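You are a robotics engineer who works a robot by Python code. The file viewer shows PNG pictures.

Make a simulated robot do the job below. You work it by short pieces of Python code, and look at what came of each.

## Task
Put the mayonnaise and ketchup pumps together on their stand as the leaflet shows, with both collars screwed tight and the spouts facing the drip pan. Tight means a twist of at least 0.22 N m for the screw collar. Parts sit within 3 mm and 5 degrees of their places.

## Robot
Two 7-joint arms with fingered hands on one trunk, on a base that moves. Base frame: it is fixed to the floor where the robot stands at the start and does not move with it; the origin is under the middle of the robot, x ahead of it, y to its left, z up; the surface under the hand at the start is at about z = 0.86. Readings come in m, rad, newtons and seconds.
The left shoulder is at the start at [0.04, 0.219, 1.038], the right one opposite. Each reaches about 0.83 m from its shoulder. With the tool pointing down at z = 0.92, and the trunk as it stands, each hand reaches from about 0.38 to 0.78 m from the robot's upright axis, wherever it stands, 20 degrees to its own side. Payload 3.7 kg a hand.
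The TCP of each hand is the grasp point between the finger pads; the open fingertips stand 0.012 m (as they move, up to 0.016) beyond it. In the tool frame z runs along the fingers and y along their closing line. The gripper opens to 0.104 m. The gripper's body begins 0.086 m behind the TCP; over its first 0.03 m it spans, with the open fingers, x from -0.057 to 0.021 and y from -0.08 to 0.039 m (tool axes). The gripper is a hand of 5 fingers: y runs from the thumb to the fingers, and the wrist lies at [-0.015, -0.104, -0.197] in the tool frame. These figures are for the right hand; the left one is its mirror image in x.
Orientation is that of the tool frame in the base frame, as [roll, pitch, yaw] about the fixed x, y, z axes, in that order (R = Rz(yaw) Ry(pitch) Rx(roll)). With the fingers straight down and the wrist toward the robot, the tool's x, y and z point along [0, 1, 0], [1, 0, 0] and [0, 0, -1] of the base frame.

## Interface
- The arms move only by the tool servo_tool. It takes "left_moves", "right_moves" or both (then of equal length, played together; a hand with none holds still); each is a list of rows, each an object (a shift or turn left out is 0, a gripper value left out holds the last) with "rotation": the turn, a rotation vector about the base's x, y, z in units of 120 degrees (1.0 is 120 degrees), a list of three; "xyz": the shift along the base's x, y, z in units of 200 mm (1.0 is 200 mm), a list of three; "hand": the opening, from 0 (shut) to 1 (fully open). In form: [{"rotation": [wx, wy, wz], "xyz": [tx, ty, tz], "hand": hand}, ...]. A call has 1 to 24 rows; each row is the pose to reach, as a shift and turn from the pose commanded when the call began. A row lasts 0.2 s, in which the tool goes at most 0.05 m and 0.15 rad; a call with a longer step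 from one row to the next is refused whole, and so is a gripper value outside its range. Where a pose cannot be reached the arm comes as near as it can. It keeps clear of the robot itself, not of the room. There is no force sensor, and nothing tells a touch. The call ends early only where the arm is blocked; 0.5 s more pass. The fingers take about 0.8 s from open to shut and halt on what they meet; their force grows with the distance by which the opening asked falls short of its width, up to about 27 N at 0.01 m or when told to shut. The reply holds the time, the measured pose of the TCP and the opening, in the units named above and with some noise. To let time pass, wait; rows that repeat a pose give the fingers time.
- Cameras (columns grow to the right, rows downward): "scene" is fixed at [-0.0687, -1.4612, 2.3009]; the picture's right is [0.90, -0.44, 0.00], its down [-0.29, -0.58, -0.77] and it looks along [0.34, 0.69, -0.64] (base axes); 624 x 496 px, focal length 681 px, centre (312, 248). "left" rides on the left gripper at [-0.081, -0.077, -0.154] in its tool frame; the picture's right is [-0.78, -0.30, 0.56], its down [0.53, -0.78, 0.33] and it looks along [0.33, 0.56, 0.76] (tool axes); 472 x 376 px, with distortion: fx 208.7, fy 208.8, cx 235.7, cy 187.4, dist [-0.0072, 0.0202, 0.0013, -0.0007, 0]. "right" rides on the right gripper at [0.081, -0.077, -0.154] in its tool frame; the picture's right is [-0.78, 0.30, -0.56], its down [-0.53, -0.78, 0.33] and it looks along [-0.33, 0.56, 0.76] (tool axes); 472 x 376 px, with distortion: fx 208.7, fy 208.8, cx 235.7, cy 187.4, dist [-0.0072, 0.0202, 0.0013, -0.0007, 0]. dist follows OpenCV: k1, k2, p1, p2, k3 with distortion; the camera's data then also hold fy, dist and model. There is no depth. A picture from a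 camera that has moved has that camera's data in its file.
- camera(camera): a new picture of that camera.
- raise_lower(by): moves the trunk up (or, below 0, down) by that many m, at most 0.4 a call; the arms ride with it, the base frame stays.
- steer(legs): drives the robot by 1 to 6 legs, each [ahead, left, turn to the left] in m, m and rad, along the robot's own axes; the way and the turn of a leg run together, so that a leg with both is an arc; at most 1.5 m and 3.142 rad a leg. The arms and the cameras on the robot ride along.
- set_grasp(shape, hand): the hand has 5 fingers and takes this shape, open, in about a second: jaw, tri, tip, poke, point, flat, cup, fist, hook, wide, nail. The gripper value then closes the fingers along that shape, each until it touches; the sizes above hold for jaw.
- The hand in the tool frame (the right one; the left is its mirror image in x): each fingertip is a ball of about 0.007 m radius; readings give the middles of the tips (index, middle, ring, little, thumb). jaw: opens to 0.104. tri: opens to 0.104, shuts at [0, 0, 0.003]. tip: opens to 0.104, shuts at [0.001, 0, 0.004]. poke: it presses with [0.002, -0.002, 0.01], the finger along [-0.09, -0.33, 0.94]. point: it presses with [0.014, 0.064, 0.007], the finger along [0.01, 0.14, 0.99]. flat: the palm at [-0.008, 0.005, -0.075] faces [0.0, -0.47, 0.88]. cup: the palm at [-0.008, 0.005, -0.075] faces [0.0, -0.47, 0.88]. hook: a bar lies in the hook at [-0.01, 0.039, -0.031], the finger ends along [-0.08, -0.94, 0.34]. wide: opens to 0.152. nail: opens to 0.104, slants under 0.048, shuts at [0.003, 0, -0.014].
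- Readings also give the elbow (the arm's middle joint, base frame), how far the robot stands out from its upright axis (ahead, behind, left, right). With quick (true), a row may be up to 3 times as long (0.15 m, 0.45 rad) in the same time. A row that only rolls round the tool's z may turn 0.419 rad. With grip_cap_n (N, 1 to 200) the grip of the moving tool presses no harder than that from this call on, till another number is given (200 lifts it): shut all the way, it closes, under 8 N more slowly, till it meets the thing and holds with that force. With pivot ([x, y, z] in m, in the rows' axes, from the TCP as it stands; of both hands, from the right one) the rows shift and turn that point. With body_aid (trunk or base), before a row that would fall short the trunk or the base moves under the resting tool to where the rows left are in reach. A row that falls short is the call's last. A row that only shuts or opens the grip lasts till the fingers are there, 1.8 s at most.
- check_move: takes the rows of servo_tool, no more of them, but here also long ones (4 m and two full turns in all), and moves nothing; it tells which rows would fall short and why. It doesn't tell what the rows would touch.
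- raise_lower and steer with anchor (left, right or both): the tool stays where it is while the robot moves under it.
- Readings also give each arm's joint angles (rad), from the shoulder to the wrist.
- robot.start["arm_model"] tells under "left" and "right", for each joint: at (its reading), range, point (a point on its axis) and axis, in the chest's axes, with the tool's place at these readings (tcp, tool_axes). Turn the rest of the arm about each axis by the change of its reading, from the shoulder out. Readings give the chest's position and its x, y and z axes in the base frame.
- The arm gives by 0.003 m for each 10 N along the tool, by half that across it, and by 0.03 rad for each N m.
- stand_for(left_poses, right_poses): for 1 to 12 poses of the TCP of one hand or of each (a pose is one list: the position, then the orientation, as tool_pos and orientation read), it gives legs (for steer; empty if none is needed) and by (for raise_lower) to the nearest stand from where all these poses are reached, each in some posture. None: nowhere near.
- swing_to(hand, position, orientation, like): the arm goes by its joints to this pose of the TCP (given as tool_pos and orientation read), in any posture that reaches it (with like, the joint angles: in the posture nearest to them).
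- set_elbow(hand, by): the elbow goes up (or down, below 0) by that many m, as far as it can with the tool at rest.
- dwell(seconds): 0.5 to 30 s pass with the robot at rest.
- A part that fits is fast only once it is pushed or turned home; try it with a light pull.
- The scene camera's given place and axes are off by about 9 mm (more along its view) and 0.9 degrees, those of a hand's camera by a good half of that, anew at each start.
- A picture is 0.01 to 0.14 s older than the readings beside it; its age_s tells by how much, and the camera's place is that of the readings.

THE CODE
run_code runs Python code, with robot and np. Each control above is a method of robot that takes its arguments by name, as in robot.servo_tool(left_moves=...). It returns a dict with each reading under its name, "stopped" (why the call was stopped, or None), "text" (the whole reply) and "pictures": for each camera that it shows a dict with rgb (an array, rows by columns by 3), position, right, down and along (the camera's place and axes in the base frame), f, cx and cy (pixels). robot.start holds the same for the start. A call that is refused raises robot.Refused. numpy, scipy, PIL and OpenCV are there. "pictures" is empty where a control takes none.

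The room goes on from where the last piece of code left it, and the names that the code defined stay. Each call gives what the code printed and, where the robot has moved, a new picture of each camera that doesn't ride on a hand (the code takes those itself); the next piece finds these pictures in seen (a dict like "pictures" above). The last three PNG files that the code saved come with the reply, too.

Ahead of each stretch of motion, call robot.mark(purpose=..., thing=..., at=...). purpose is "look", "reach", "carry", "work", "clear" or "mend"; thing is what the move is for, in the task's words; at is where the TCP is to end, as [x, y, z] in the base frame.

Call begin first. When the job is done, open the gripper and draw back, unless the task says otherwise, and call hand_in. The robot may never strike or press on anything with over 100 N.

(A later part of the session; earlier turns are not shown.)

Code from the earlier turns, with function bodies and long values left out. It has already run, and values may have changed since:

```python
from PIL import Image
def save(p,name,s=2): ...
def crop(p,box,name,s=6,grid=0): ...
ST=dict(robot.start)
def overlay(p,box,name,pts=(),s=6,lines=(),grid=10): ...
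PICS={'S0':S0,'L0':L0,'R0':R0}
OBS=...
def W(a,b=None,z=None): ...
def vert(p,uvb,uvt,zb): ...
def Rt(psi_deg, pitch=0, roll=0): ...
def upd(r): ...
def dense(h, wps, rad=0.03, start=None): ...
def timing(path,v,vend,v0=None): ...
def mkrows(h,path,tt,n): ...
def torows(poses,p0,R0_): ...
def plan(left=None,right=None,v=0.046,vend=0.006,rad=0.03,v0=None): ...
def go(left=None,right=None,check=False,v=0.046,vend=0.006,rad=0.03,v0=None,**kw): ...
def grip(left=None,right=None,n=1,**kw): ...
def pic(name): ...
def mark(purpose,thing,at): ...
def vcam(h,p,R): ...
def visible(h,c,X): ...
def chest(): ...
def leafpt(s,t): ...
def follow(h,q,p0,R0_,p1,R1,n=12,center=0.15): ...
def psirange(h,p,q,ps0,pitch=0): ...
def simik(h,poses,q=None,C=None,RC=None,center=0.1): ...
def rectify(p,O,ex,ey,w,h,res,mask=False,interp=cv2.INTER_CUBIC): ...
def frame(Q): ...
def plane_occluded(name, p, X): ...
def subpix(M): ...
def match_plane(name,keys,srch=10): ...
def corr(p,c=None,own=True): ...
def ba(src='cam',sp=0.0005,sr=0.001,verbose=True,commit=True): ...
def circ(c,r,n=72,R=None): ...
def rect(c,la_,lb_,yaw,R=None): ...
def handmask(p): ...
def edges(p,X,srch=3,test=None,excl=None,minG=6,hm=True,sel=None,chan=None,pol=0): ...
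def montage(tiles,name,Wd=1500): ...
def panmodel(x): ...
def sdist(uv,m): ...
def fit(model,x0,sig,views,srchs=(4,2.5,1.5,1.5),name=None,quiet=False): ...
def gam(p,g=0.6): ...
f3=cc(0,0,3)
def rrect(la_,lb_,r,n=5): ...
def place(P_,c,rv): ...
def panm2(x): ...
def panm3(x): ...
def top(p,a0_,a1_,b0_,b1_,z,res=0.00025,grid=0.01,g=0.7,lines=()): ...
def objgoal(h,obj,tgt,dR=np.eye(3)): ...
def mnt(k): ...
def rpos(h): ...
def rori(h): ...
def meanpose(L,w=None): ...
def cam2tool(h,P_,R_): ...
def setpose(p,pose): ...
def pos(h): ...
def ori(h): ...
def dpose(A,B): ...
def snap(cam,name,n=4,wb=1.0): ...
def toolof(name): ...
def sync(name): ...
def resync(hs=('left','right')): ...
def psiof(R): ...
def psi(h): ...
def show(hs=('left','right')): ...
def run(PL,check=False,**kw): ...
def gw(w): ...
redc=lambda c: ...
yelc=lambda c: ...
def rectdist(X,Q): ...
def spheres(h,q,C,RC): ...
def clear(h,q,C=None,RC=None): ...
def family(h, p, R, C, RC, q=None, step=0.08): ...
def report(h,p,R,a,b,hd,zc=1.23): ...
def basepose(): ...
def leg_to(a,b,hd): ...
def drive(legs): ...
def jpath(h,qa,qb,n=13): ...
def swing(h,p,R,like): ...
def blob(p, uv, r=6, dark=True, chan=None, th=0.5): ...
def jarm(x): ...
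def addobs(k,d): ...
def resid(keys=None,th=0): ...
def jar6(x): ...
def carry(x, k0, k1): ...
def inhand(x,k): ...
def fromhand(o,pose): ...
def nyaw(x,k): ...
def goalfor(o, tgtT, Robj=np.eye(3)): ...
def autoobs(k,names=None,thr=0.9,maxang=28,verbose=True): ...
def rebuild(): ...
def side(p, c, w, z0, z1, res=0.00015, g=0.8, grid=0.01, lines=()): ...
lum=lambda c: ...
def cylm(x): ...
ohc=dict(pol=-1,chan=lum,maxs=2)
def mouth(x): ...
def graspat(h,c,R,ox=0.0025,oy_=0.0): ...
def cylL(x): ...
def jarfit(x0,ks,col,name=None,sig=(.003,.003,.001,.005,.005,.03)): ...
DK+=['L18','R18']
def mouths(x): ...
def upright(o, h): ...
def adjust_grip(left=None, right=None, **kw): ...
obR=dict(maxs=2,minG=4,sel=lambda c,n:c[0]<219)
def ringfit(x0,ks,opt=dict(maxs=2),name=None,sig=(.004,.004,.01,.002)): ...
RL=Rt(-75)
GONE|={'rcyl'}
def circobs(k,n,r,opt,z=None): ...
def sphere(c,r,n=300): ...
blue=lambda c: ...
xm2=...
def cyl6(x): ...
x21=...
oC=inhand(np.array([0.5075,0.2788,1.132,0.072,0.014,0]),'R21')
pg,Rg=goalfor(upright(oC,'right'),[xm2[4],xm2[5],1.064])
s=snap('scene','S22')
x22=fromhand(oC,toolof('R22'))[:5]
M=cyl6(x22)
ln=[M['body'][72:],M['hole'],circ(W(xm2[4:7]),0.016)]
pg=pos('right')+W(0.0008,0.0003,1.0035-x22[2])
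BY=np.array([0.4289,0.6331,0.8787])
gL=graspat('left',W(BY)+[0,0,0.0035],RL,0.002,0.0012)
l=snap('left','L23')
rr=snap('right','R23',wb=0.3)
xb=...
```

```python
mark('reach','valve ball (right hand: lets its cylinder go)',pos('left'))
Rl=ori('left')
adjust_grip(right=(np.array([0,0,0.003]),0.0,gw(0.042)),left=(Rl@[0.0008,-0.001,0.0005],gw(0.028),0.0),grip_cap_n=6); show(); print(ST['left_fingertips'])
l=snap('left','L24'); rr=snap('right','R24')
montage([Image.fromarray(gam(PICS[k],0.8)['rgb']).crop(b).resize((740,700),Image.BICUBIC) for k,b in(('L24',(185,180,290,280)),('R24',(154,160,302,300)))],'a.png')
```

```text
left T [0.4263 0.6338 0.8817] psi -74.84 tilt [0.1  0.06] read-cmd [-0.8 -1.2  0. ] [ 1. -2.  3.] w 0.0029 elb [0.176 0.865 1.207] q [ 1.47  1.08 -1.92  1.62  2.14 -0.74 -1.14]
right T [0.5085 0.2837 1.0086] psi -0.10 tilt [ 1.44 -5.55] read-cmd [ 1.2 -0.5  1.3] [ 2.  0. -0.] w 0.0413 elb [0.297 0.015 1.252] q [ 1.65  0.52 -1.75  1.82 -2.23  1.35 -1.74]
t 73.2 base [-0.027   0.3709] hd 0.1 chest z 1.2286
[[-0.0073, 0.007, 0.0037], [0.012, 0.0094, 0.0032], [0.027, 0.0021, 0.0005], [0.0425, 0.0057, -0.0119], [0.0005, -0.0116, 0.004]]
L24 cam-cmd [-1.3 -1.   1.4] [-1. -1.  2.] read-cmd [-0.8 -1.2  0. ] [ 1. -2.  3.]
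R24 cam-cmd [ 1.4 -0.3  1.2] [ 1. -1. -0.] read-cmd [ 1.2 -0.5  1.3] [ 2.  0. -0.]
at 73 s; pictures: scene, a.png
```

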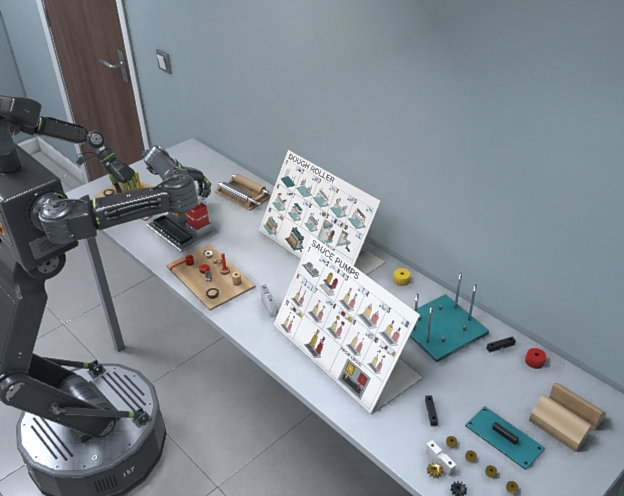

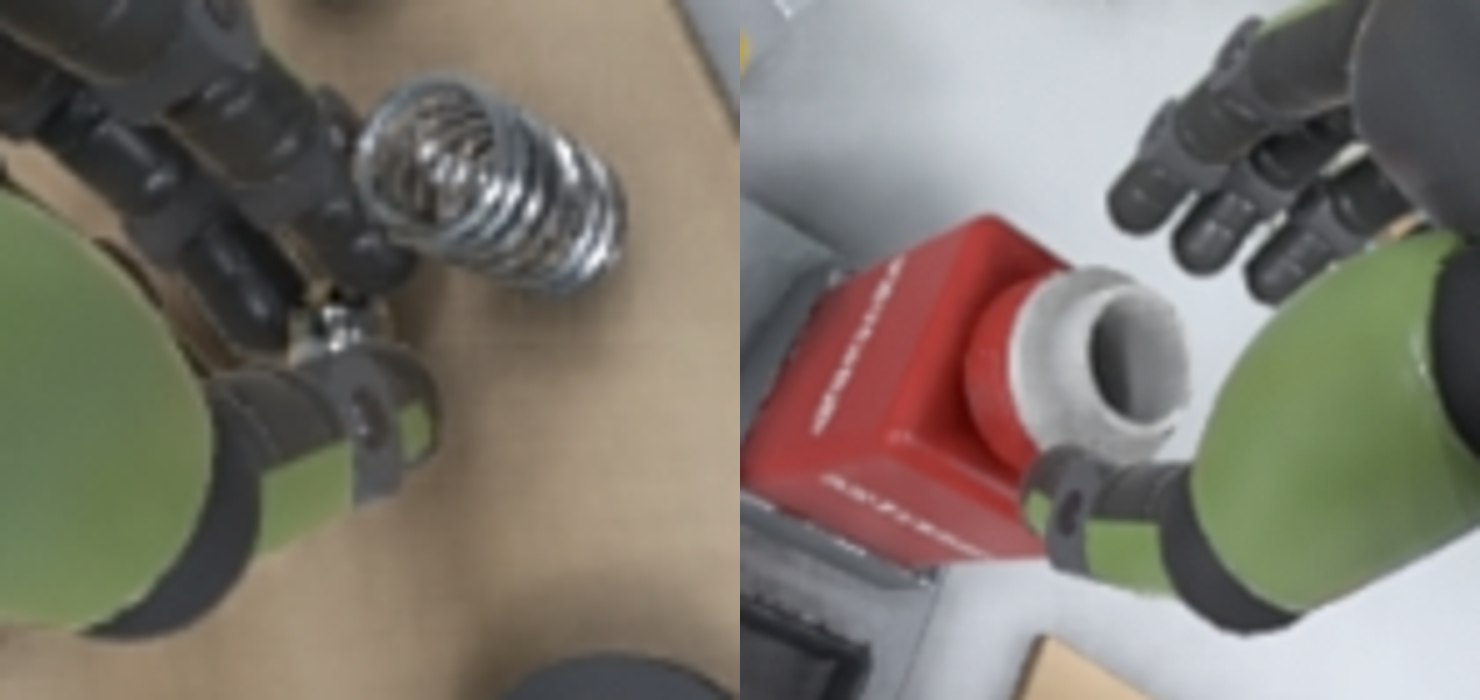

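```python
sync('R24')
BR=np.array([0.4508,0.0841,0.8785]); RR=Rt(12); gR=graspat('right',W(BR)+[0,0,0.004],RR,0.0022,0.001)
Rw=[(pos('right')+[0,0,0.055],None),(gR+[0,0,0.125],RR,gw(0.028)),(gR+[0,0,0.035],None)]
Lw=[(pos('left')+[0,0,0.012],None)]
GONE|={'yball'}
if go(left=Lw,right=Rw,check=True)['ok']:
    mark('reach','valve ball',gR); go(left=Lw,right=Rw,v=0.044); show(); print(ST['left_fingertips'])
    l=snap('left','L25'); rr=snap('right','R25'); autoobs('R25')
    montage([Image.fromarray(gam(PICS[k],0.8)['rgb']).crop(b).resize((740,700),Image.BICUBIC) for k,b in(('L24',(185,180,290,280)),('L25',(185,180,290,280)))],'a.png'); save(rr,'b.png',3)
```

```text
10 rows: in reach
left T [0.4268 0.6339 0.894 ] psi -74.90 tilt [-0.11  0.18] read-cmd [-0.4 -1.   0.3] [3. 2. 2.] w 0.0031 elb [0.173 0.866 1.214] q [ 1.52  1.09 -1.95  1.64  2.15 -0.75 -1.13]
right T [0.4515 0.0885 0.9171] psi 12.08 tilt [-0.17  0.08] read-cmd [ 2.1  2.4 -0.4] [1. 3. 1.] w 0.029 elb [ 0.145 -0.136  1.214] q [ 1.5   1.2  -1.88  1.97 -2.26  0.75 -2.25]
t 76.3 base [-0.027   0.3709] hd 0.0 chest z 1.2289
[[-0.0055, 0.0096, 0.0044], [0.0105, 0.0084, 0.0053], [0.027, 0.0021, 0.0005], [0.0425, 0.0057, -0.0119], [-0.0006, -0.0118, 0.003]]
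L25 cam-cmd [-1.4 -1.5 -0.1] [4. 1. 2.] read-cmd [-0.4 -1.   0.3] [3. 2. 2.]
R25 cam-cmd [2.2 2.2 0.4] [4. 6. 0.] read-cmd [ 2.1  2.4 -0.4] [1. 3. 1.]
R25 [('rknob', [0.3, 0.4]), ('rring', [-0.2, 0.5]), ('standBR', [0.7, 1.7]), ('rboardBL', [-0.4, 0.8]), ('rpeg2', [-0.3, 0.5])]
at 76 s; pictures: scene, a.png, b.png
```

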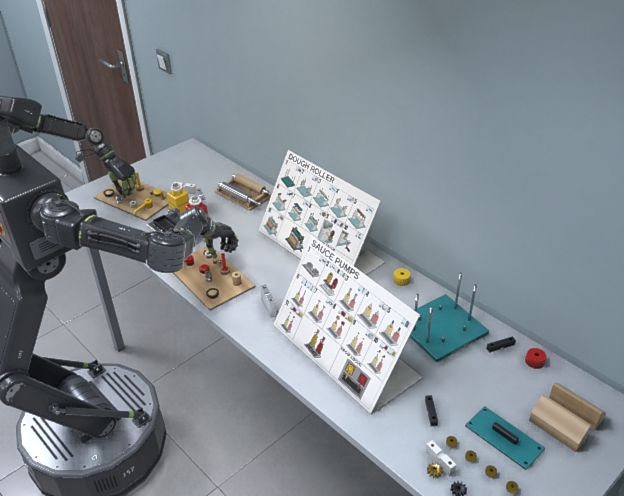

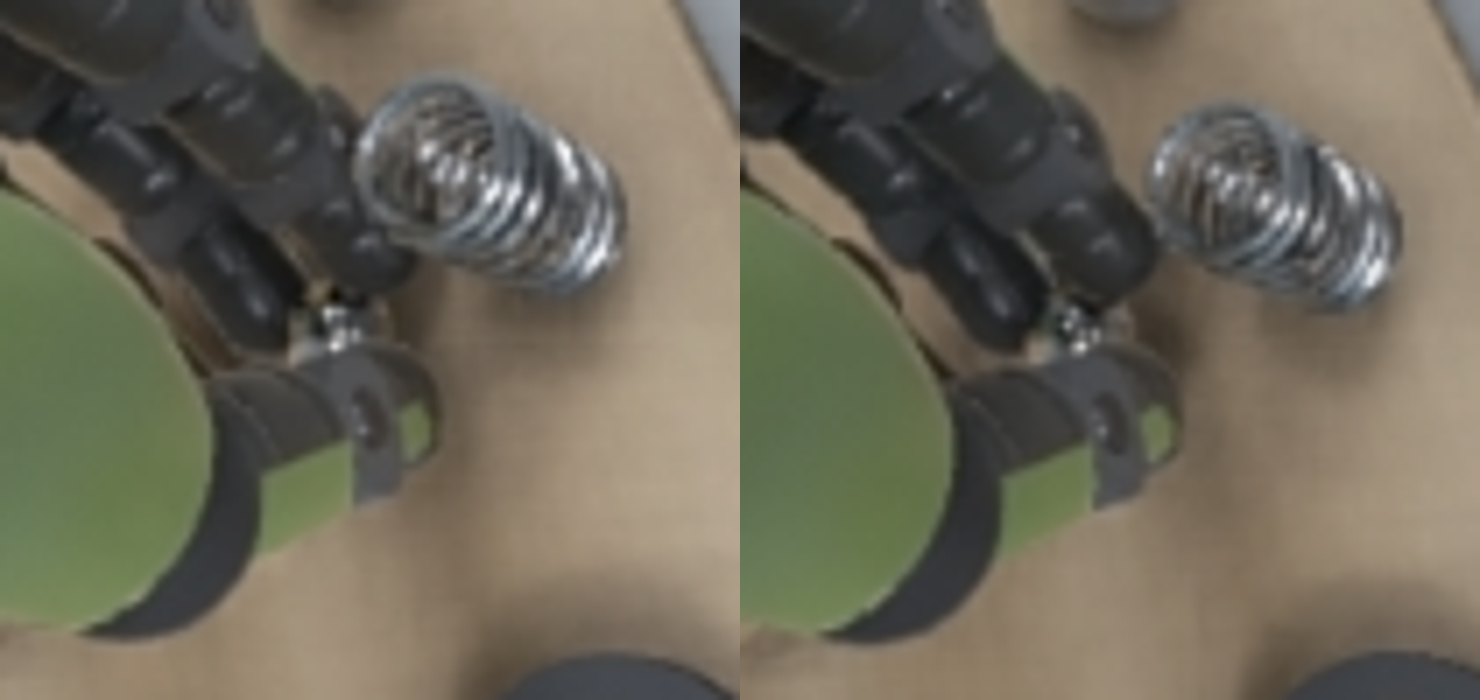

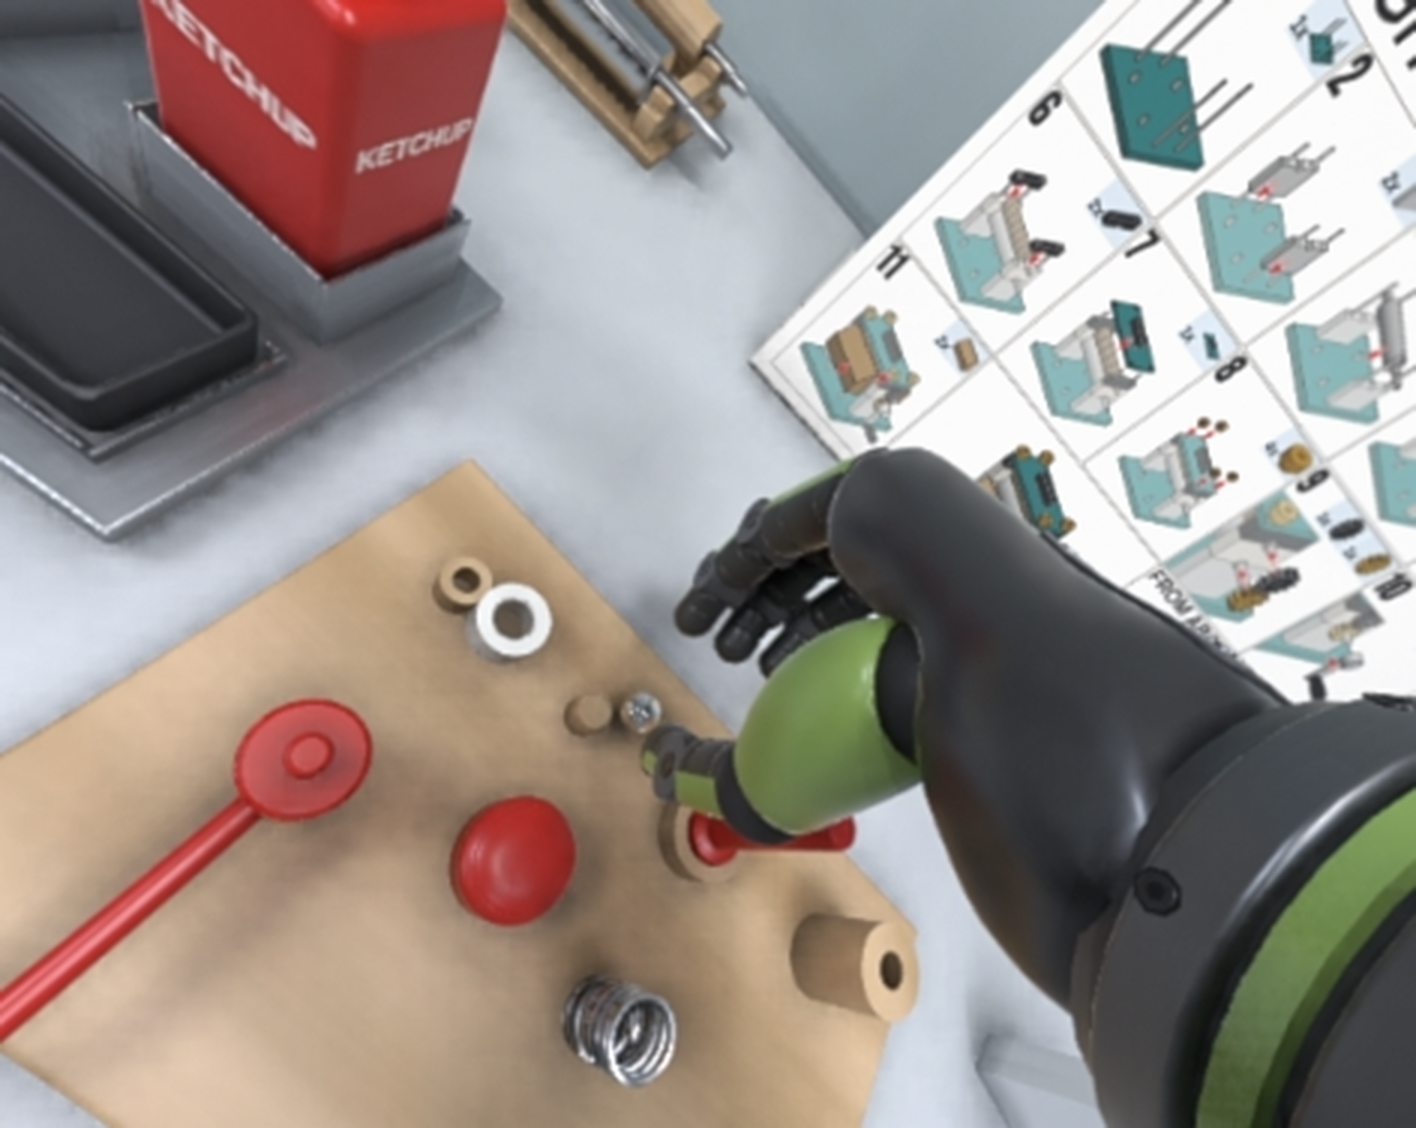

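```python
DK+=['R25','L21']; match_plane('dough',DK)
addobs('R25',{'standFR':f3(108,531),'rholder':blob(PICS['R25'],f3(892,970),9),'rpiston':f3(845,829)}); OBS['standBR'].pop('R25')
addobs('R21',{'rholder':blob(PICS['R21'],f3(829,1072),6)}); circobs('R25','rring',0.012,dict(pol=1,chan=lum))
rebuild()
def cyltop(x): 
    d=cyl6(np.r_[x[:3],0,0]); return d
CY=fit(cyltop,[0.5086,0.39,1.005],[.003,.003,.004],[(pic(k),'hole',ohc) for k in('R21','R22')]+[(pic(k),'fl',dict(maxs=2,minG=5)) for k in('R21','R22','L21')],name='a.png')
obs_=dict(maxs=2,minG=2)
xb=fit(lambda x:{'b':sphere(W(x[:3]),0.007)},BR,[.003,.003,.0007],[(pic(k),'b',obs_) for k in('R25','L1','L6','R18')],name='b.png')
```

```text
dough Counter({'R0': 90, 'R18': 89, 'S1': 81, 'L7': 64, 'R25': 51, 'L0': 43, 'L1': 30, 'R12': 18, 'L21': 17, 'L2': 16, 'L8': 15, 'L12': 12, 'L18': 12, 'L6': 3})
cam obs rms 0.51 pose chi2 28.9 n 144 cost 351.4
scene [ 0.0235 -0.01    0.0122  0.0023  0.0013  0.0024] +- [0.001  0.001  0.0009 0.0022 0.0022 0.002 ]
left [ 0.0009  0.0044 -0.0002  0.0026  0.0011  0.002 ] +- [0.001  0.0009 0.0008 0.0007 0.0005 0.0008]
right [ 0.0035  0.0033  0.009   0.0039 -0.0009 -0.0064] +- [0.0012 0.0011 0.0009 0.0007 0.0006 0.0009]
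fit [0.5102 0.3922 1.0038] 
 +- [0.0001 0.0001 0.0001]
   [('R21', 'hole', 67, 0.11), ('R22', 'hole', 85, 0.24), ('R21', 'fl', 107, 0.31), ('R22', 'fl', 136, 0.26), ('L21', 'fl', 70, 0.46)]
fit [0.4498 0.0839 0.8779] 
 +- [0.0001 0.0001 0.0002]
   [('R25', 'b', 26, 0.14), ('L1', 'b', 38, 0.45), ('L6', 'b', 35, 0.23), ('R18', 'b', 30, 0.38)]
at 76 s; pictures: a.png, b.png
```

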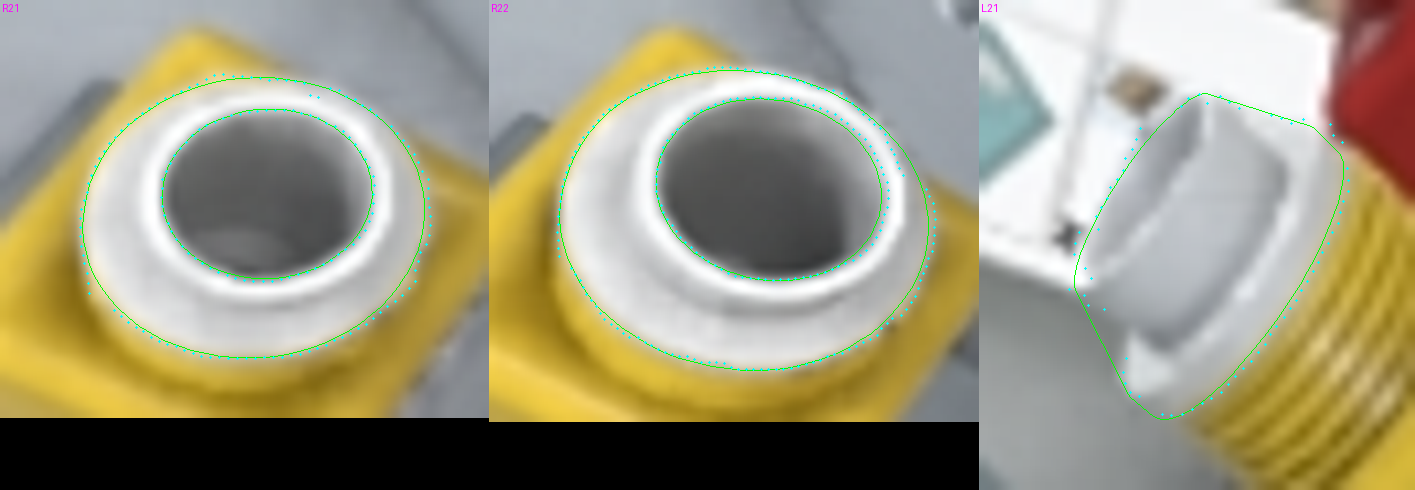

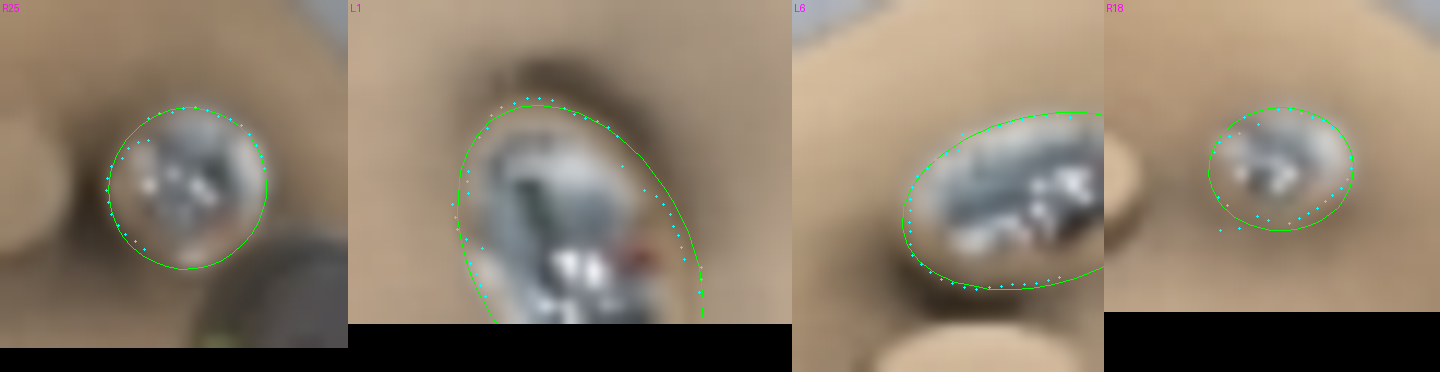

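```python
sync('R25'); sync('L25')
RL=Rt(-65); ob=np.array([0.002,0.0,0.0035]); pg=W(CY[0],CY[1],1.0038+0.0095)-RL@ob
gR=graspat('right',W(xb)+[0,0,0.0032],RR,0.0022,0.001)
Lw=[(pos('left')+[0,0,0.06],None),(W(0.455,0.56,1.04),None),(pg+[0,0,0.03],RL),(pg,None)]
Rw=[(gR+[0,0,0.02],RR),(gR,None)]
if go(left=Lw,right=Rw,check=True)['ok']:
    mark('carry','valve ball',pg); go(left=Lw,right=Rw,v=0.04,v0=0.006,vend=0.004,rad=0.022); show(); print(ST['left_fingertips'])
    l=snap('left','L26'); rr=snap('right','R26'); autoobs('L26')
    xb2=fit(lambda x:{'b':sphere(W(x[:3]),0.007)},xb,[.003,.003,.0005],[(rr,'b',obs_)]); print(inhand(np.r_[xb2,0,0,0],'R26')[0])
    save(l,'a.png',3); crop(gam(rr,0.8),(180,180,290,280),'b.png',7)
```

```text
11 rows: in reach
left T [0.5079 0.3929 1.0175] psi -65.44 tilt [-0.17 -0.18] read-cmd [-0.5  1.6  0.7] [-3.  3. -8.] w 0.0043 elb [0.301 0.718 1.288] q [ 1.82  0.46 -1.98  1.5   2.   -0.66 -0.28]
right T [0.4441 0.0852 0.8823] psi 11.96 tilt [-0.02 -0.06] read-cmd [-4.3 -0.6  1.2] [-1.  0. -1.] w 0.0291 elb [ 0.145 -0.134  1.2  ] q [ 1.42  1.18 -1.89  1.95 -2.39  0.7  -2.17]
t 79.9 base [-0.027   0.3709] hd 0.0 chest z 1.2268
[[-0.0055, 0.0096, 0.0044], [0.0102, 0.0107, 0.0032], [0.027, 0.0021, 0.0005], [0.0425, 0.0057, -0.0119], [-0.0004, -0.012, 0.0034]]
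L26 cam-cmd [-1.1  0.5  2.4] [-3.  2. -7.] read-cmd [-0.5  1.6  0.7] [-3.  3. -8.]
R26 cam-cmd [-2.9 -1.6  2.4] [-2. -0.  0.] read-cmd [-4.3 -0.6  1.2] [-1.  0. -1.]
L26 [('g1', [-0.5, -2.2]), ('standFL', [0.2, -1.3]), ('rring', [-0.7, -0.2]), ('rboardBL', [-0.4, -0.2]), ('rpeg2', [-0.6, -0.2]), ('standBL', [2.4, 2.3]), ('yboardFR', [-1.0, -2.1]), ('whole1', [0.2, -0.8]), ('yboardBR', [0.5, -1.6])]
fit [0.4508 0.0842 0.878 ] 
 +- [0.0004 0.0002 0.0005]
   [('R26', 'b', 35, 0.15)]
[-0.0018  0.0046  0.0044]
at 80 s; pictures: scene, a.png, b.png
```

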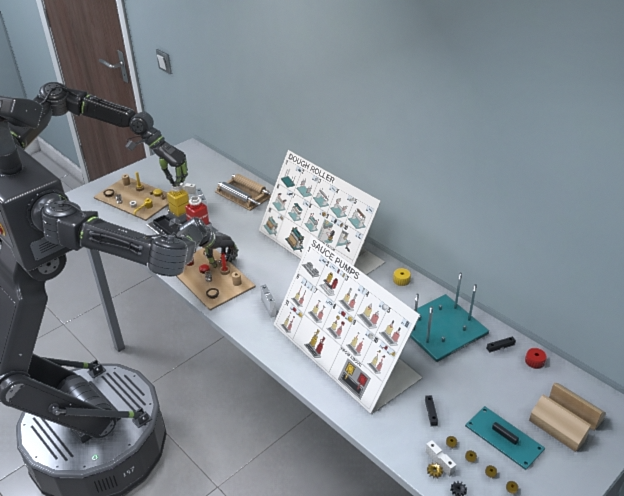

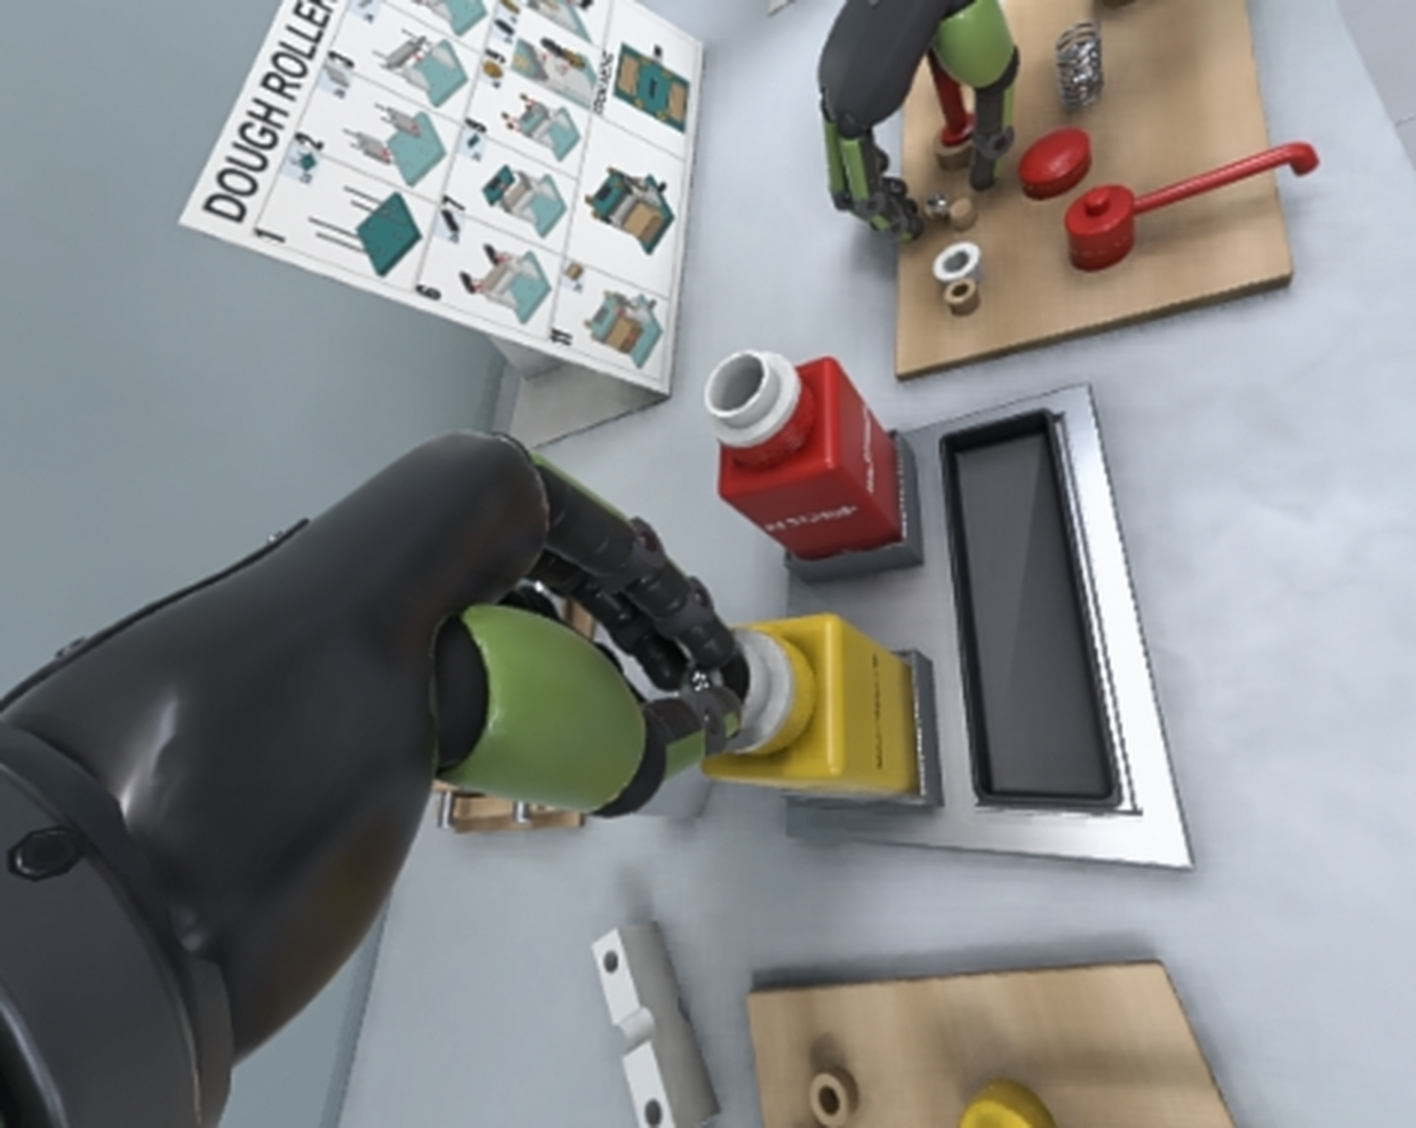

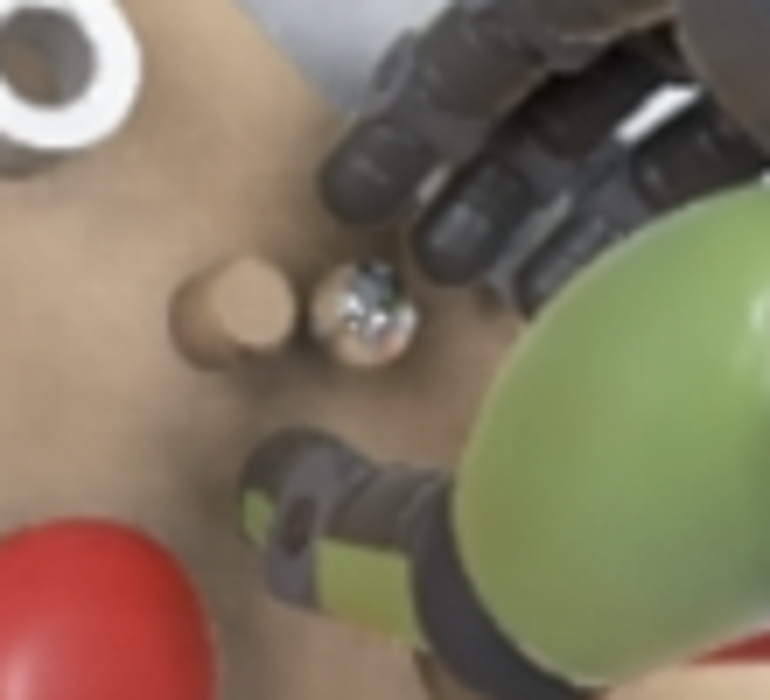

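```python
OBS['standBL'].pop('L26'); OBS['g1'].pop('L26')
addobs('L26',{'standFR':f3(1090,384),'whole1':blob(PICS['L26'],f3(611,962),6),'whole2':blob(PICS['L26'],f3(654,1111),7),'ypeg2':blob(PICS['L26'],f3(828,1099),7),'rboardFL':f3(1293,273),'rspout':f3(1098,197),'dBL':f3(668,395)})
DK+=['L26']; match_plane('dough',DK); rebuild(); l=pic('L26')
c26=fit(cyltop,CY,[.003,.003,.0005],[(l,'fl',dict(maxs=2,minG=5,chan=yelc,pol=-1))],name='a.png'); print(inhand(np.r_[c26,0,0,0],'L26')[0])
CR=fit(cyltop,[0.507,0.279,1.0038],[.003,.003,.0005],[(l,'hole',ohc),(l,'fl',dict(maxs=2,minG=5))],name='b.png')
```

```text
dough Counter({'R0': 97, 'L26': 93, 'R18': 89, 'S1': 81, 'L7': 67, 'R25': 52, 'L0': 43, 'L1': 30, 'R12': 18, 'L21': 18, 'L2': 16, 'L8': 15, 'L12': 12, 'L18': 12, 'L6': 3})
cam obs rms 0.52 pose chi2 35.7 n 150 cost 394.0
scene [ 0.0235 -0.0102  0.0123  0.003   0.0015  0.0023] +- [0.001  0.0009 0.0009 0.0021 0.0021 0.0019]
left [0.0011 0.0044 0.0001 0.0029 0.0012 0.0018] +- [0.0009 0.0008 0.0007 0.0006 0.0005 0.0008]
right [ 0.0034  0.0027  0.0089  0.0042 -0.0006 -0.0063] +- [0.0011 0.001  0.0008 0.0007 0.0006 0.0008]
fit [0.5085 0.3917 1.0038] 
 +- [0.0003 0.0002 0.0005]
   [('L26', 'fl', 64, 0.08)]
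[0.0003 0.0016 0.0141]
fit [0.5062 0.2785 1.0039] 
 +- [0.0003 0.0004 0.0005]
   [('L26', 'hole', 56, 0.66), ('L26', 'fl', 91, 0.23)]
at 80 s; pictures: a.png, b.png
```

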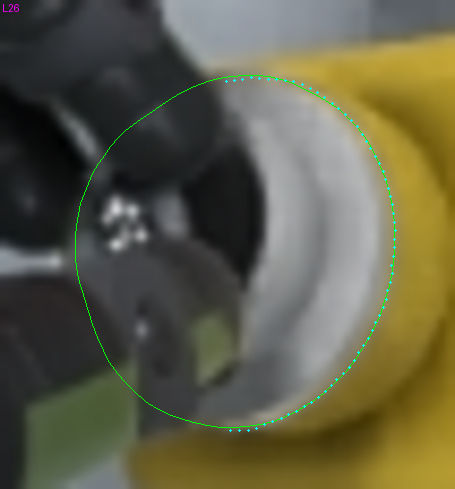

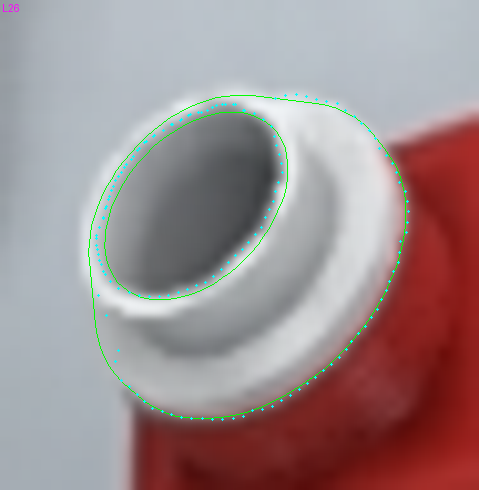

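```python
mark('carry','valve ball (right hand: pinches its ball)',pos('left'))
Rl,Rr=ori('left'),ori('right'); pl=pos('left')+Rl@[-0.0015,0.0016,0.0018]; pr=pos('right')+Rr@[0.0004,0.0034,0.001]
run({'left':[(pl,Rl,0.0),(pl,Rl,0.0),(pl,Rl,gw(0.018))],'right':[(pr,Rr,gw(0.028)),(pr,Rr,gw(0.028)),(pr,Rr,0.0)]},grip_cap_n=6); show(); print(ST['left_fingertips'],ST['right_fingertips'])
l=snap('left','L27'); rr=snap('right','R27')
montage([Image.fromarray(gam(PICS[k],0.7)['rgb']).crop(b).resize((740,700),Image.BICUBIC) for k,b in(('L27',(185,180,290,280)),('R27',(180,180,285,280)))],'a.png'); save(l,'b.png',2)
```

```text
left T [0.5082 0.3914 1.0158] psi -65.44 tilt [-0.07 -0.13] read-cmd [0.5 2.1 0.8] [-2.  1. -8.] w 0.0182 elb [0.298 0.719 1.287] q [ 1.81  0.46 -1.98  1.5   1.99 -0.66 -0.28]
right T [0.4475 0.0862 0.8821] psi 12.08 tilt [-0.1  -0.26] read-cmd [-4.1 -0.7  2. ] [-4.  2.  1.] w 0.0046 elb [ 0.15  -0.132  1.2  ] q [ 1.42  1.17 -1.89  1.94 -2.37  0.7  -2.18]
t 82.3 base [-0.027   0.3709] hd 0.0 chest z 1.226
[[-0.0067, 0.016, 0.0041], [0.0104, 0.0159, 0.0035], [0.0261, 0.0164, 0.0007], [0.0425, 0.0192, -0.0114], [-0.0001, -0.0166, 0.003]] [[0.006, 0.0047, 0.0029], [-0.0116, 0.0079, 0.0042], [-0.0287, 0.0013, 0.0009], [-0.0414, 0.0038, -0.0117], [0.0, -0.0122, 0.0033]]
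L27 cam-cmd [1.4 0.6 1.1] [-2.  2. -7.] read-cmd [0.5 2.1 0.8] [-2.  1. -8.]
R27 cam-cmd [-2.9 -1.   3. ] [-2.  2.  2.] read-cmd [-4.1 -0.7  2. ] [-4.  2.  1.]
at 82 s; pictures: scene, a.png, b.png
```

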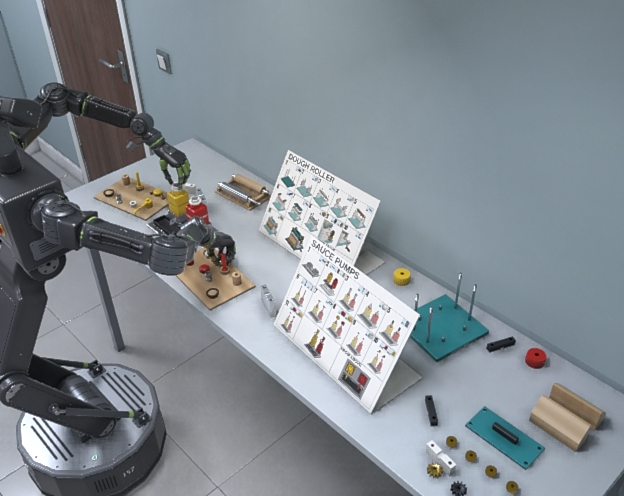

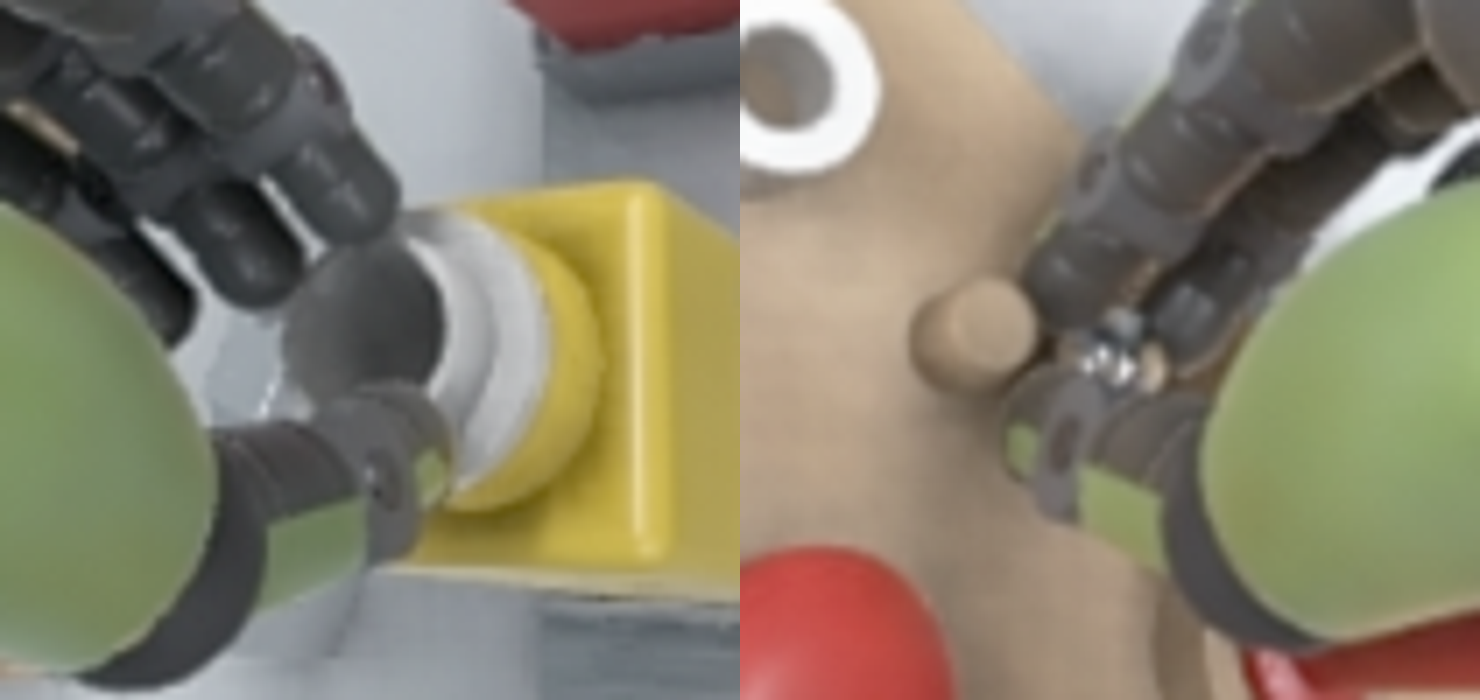

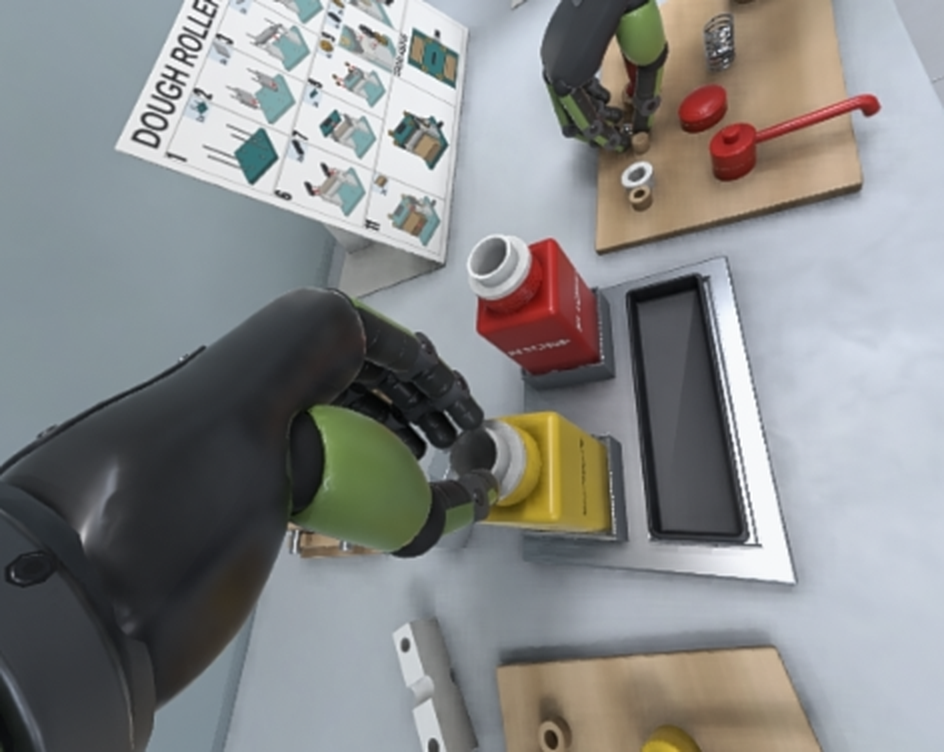

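```python
autoobs('L23');autoobs('L24');autoobs('L25'); autoobs('L27'); rebuild()
def sprm(x): return {'y':np.r_[circ(W(x[0],x[1],0.8682),x[3]),circ(W(x[0],x[1],x[2]),x[3])],'r':np.r_[circ(W(x[4],x[5],0.868),x[3]),circ(W(x[4],x[5],x[2]),x[3])]}
osp=dict(chan=blue,pol=1,minG=2,maxs=3)
xs=fit(sprm,[0.3992,0.6243,0.903,0.01,0.3701,0.0432],[.003,.003,.005,.001,.003,.003],[(pic(k),'y',osp) for k in('L21','L25','L15','L6')]+[(pic(k),'r',osp) for k in('R25','R18','L26')],name='a.png')
sync('L27'); sync('R27'); GONE|={'rball'}
RL=Rt(-65); gL=graspat('left',W(xs[0],xs[1],xs[2]-0.004),RL,0.002,0.001)
Lw=[(pos('left')+[0,0,0.03],None),(gL+[0,0,0.11],RL,gw(0.036)),(gL+[0,0,0.03],None)]
Rw=[(pos('right')+[0,0,0.012],None)]
if go(left=Lw,right=Rw,check=True)['ok']:
    mark('reach','spring',gL); go(left=Lw,right=Rw,rad=0.025); show(); print(ST['right_fingertips'])
    l=snap('left','L28'); rr=snap('right','R28'); autoobs('L28')
    montage([Image.fromarray(gam(PICS[k],0.7)['rgb']).crop(b).resize((740,700),Image.BICUBIC) for k,b in(('L28',(195,180,300,280)),('R28',(180,180,285,280)))],'b.png')
```

```text
L23 [('standFL', [0.6, -0.3]), ('yring', [-0.3, 0.1]), ('rboardBL', [-1.3, -0.9]), ('standBL', [-0.4, 0.4]), ('hole2', [-0.4, 0.5]), ('yholder', [-0.7, 0.5])]
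L24 [('standFL', [1.0, 0.1]), ('yring', [0.2, 0.1]), ('rboardBL', [-0.8, -0.7]), ('standBL', [0.3, 0.4]), ('hole2', [0.4, -0.1]), ('yholder', [0.1, -0.2])]
L25 [('standFL', [0.2, -0.3]), ('yring', [-0.1, -0.4]), ('rboardBL', [-0.4, -0.2]), ('standBL', [-0.1, 0.3]), ('hole2', [0.0, -0.3]), ('yboardFR', [0.3, -0.1]), ('yholder', [-0.4, -0.7])]
L27 [('g1', [-0.7, -1.7]), ('dBL', [-0.5, -0.1]), ('rboardFL', [-1.7, -0.2]), ('standFR', [-0.1, -0.4]), ('standFL', [-0.5, -0.7]), ('rring', [-0.9, 0.2]), ('rspout', [-1.0, -0.1]), ('rboardBL', [-0.8, 0.2]), ('rpeg2', [-1.0, 0.2]), ('standBL', [2.0, 2.7]), ('yboardFR', [-1.2, -1.4]), ('whole1', [-0.1, -0.4]), ('yboardBR', [0.0, -0.9])]
cam obs rms 0.54 pose chi2 38.4 n 174 cost 425.7
scene [ 0.0232 -0.0104  0.0123  0.0034  0.0011  0.0022] +- [0.001  0.0009 0.0009 0.0021 0.0021 0.0019]
left [0.0007 0.0048 0.0002 0.003  0.0011 0.0018] +- [0.0008 0.0008 0.0007 0.0006 0.0005 0.0008]
right [ 0.0033  0.0026  0.0087  0.0043 -0.0005 -0.0061] +- [0.0011 0.001  0.0008 0.0007 0.0006 0.0008]
fit [0.3995 0.625  0.9013 0.0098 0.3707 0.0414] 
 +- [0.0001 0.0001 0.0002 0.     0.0001 0.0001]
   [('L21', 'y', 91, 0.33), ('L25', 'y', 99, 0.23), ('L15', 'y', 77, 0.35), ('L6', 'y', 77, 0.29), ('R25', 'r', 118, 0.29), ('R18', 'r', 65, 0.54), ('L26', 'r', 78, 0.17)]
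11 rows: in reach
left T [0.3986 0.6257 0.9264] psi -64.93 tilt [-0.09 -0.08] read-cmd [ 1.3  0.6 -0.9] [-1.  2.  1.] w 0.0355 elb [0.142 0.881 1.238] q [ 1.72  1.2  -2.11  1.88  1.96 -0.63 -0.75]
right T [0.4478 0.0869 0.8905] psi 12.08 tilt [ 0.03 -0.29] read-cmd [-1.5  0.5 -3.3] [-3. -2.  0.] w 0.0033 elb [ 0.148 -0.133  1.204] q [ 1.43  1.18 -1.88  1.95 -2.36  0.71 -2.19]
t 85.7 base [-0.027   0.3709] hd 0.0 chest z 1.2294
[[0.006, 0.006, 0.0039], [-0.0108, 0.0081, 0.0037], [-0.0287, 0.0013, 0.0009], [-0.0414, 0.0038, -0.0117], [-0.0003, -0.0139, 0.0026]]
L28 cam-cmd [ 1.2 -0.8  1. ] [-2.  1.  2.] read-cmd [ 1.3  0.6 -0.9] [-1.  2.  1.]
R28 cam-cmd [ 1.  -0.5 -2.5] [-2. -1. -2.] read-cmd [-1.5  0.5 -3.3] [-3. -2.  0.]
L28 [('standFL', [1.1, -0.9]), ('rboardBL', [-0.3, 1.1]), ('standBL', [0.3, -0.6]), ('yboardFR', [0.8, -1.1]), ('ygasket', [1.1, 0.3]), ('yholder', [0.3, 0.2])]
at 86 s; pictures: scene, a.png, b.png
```

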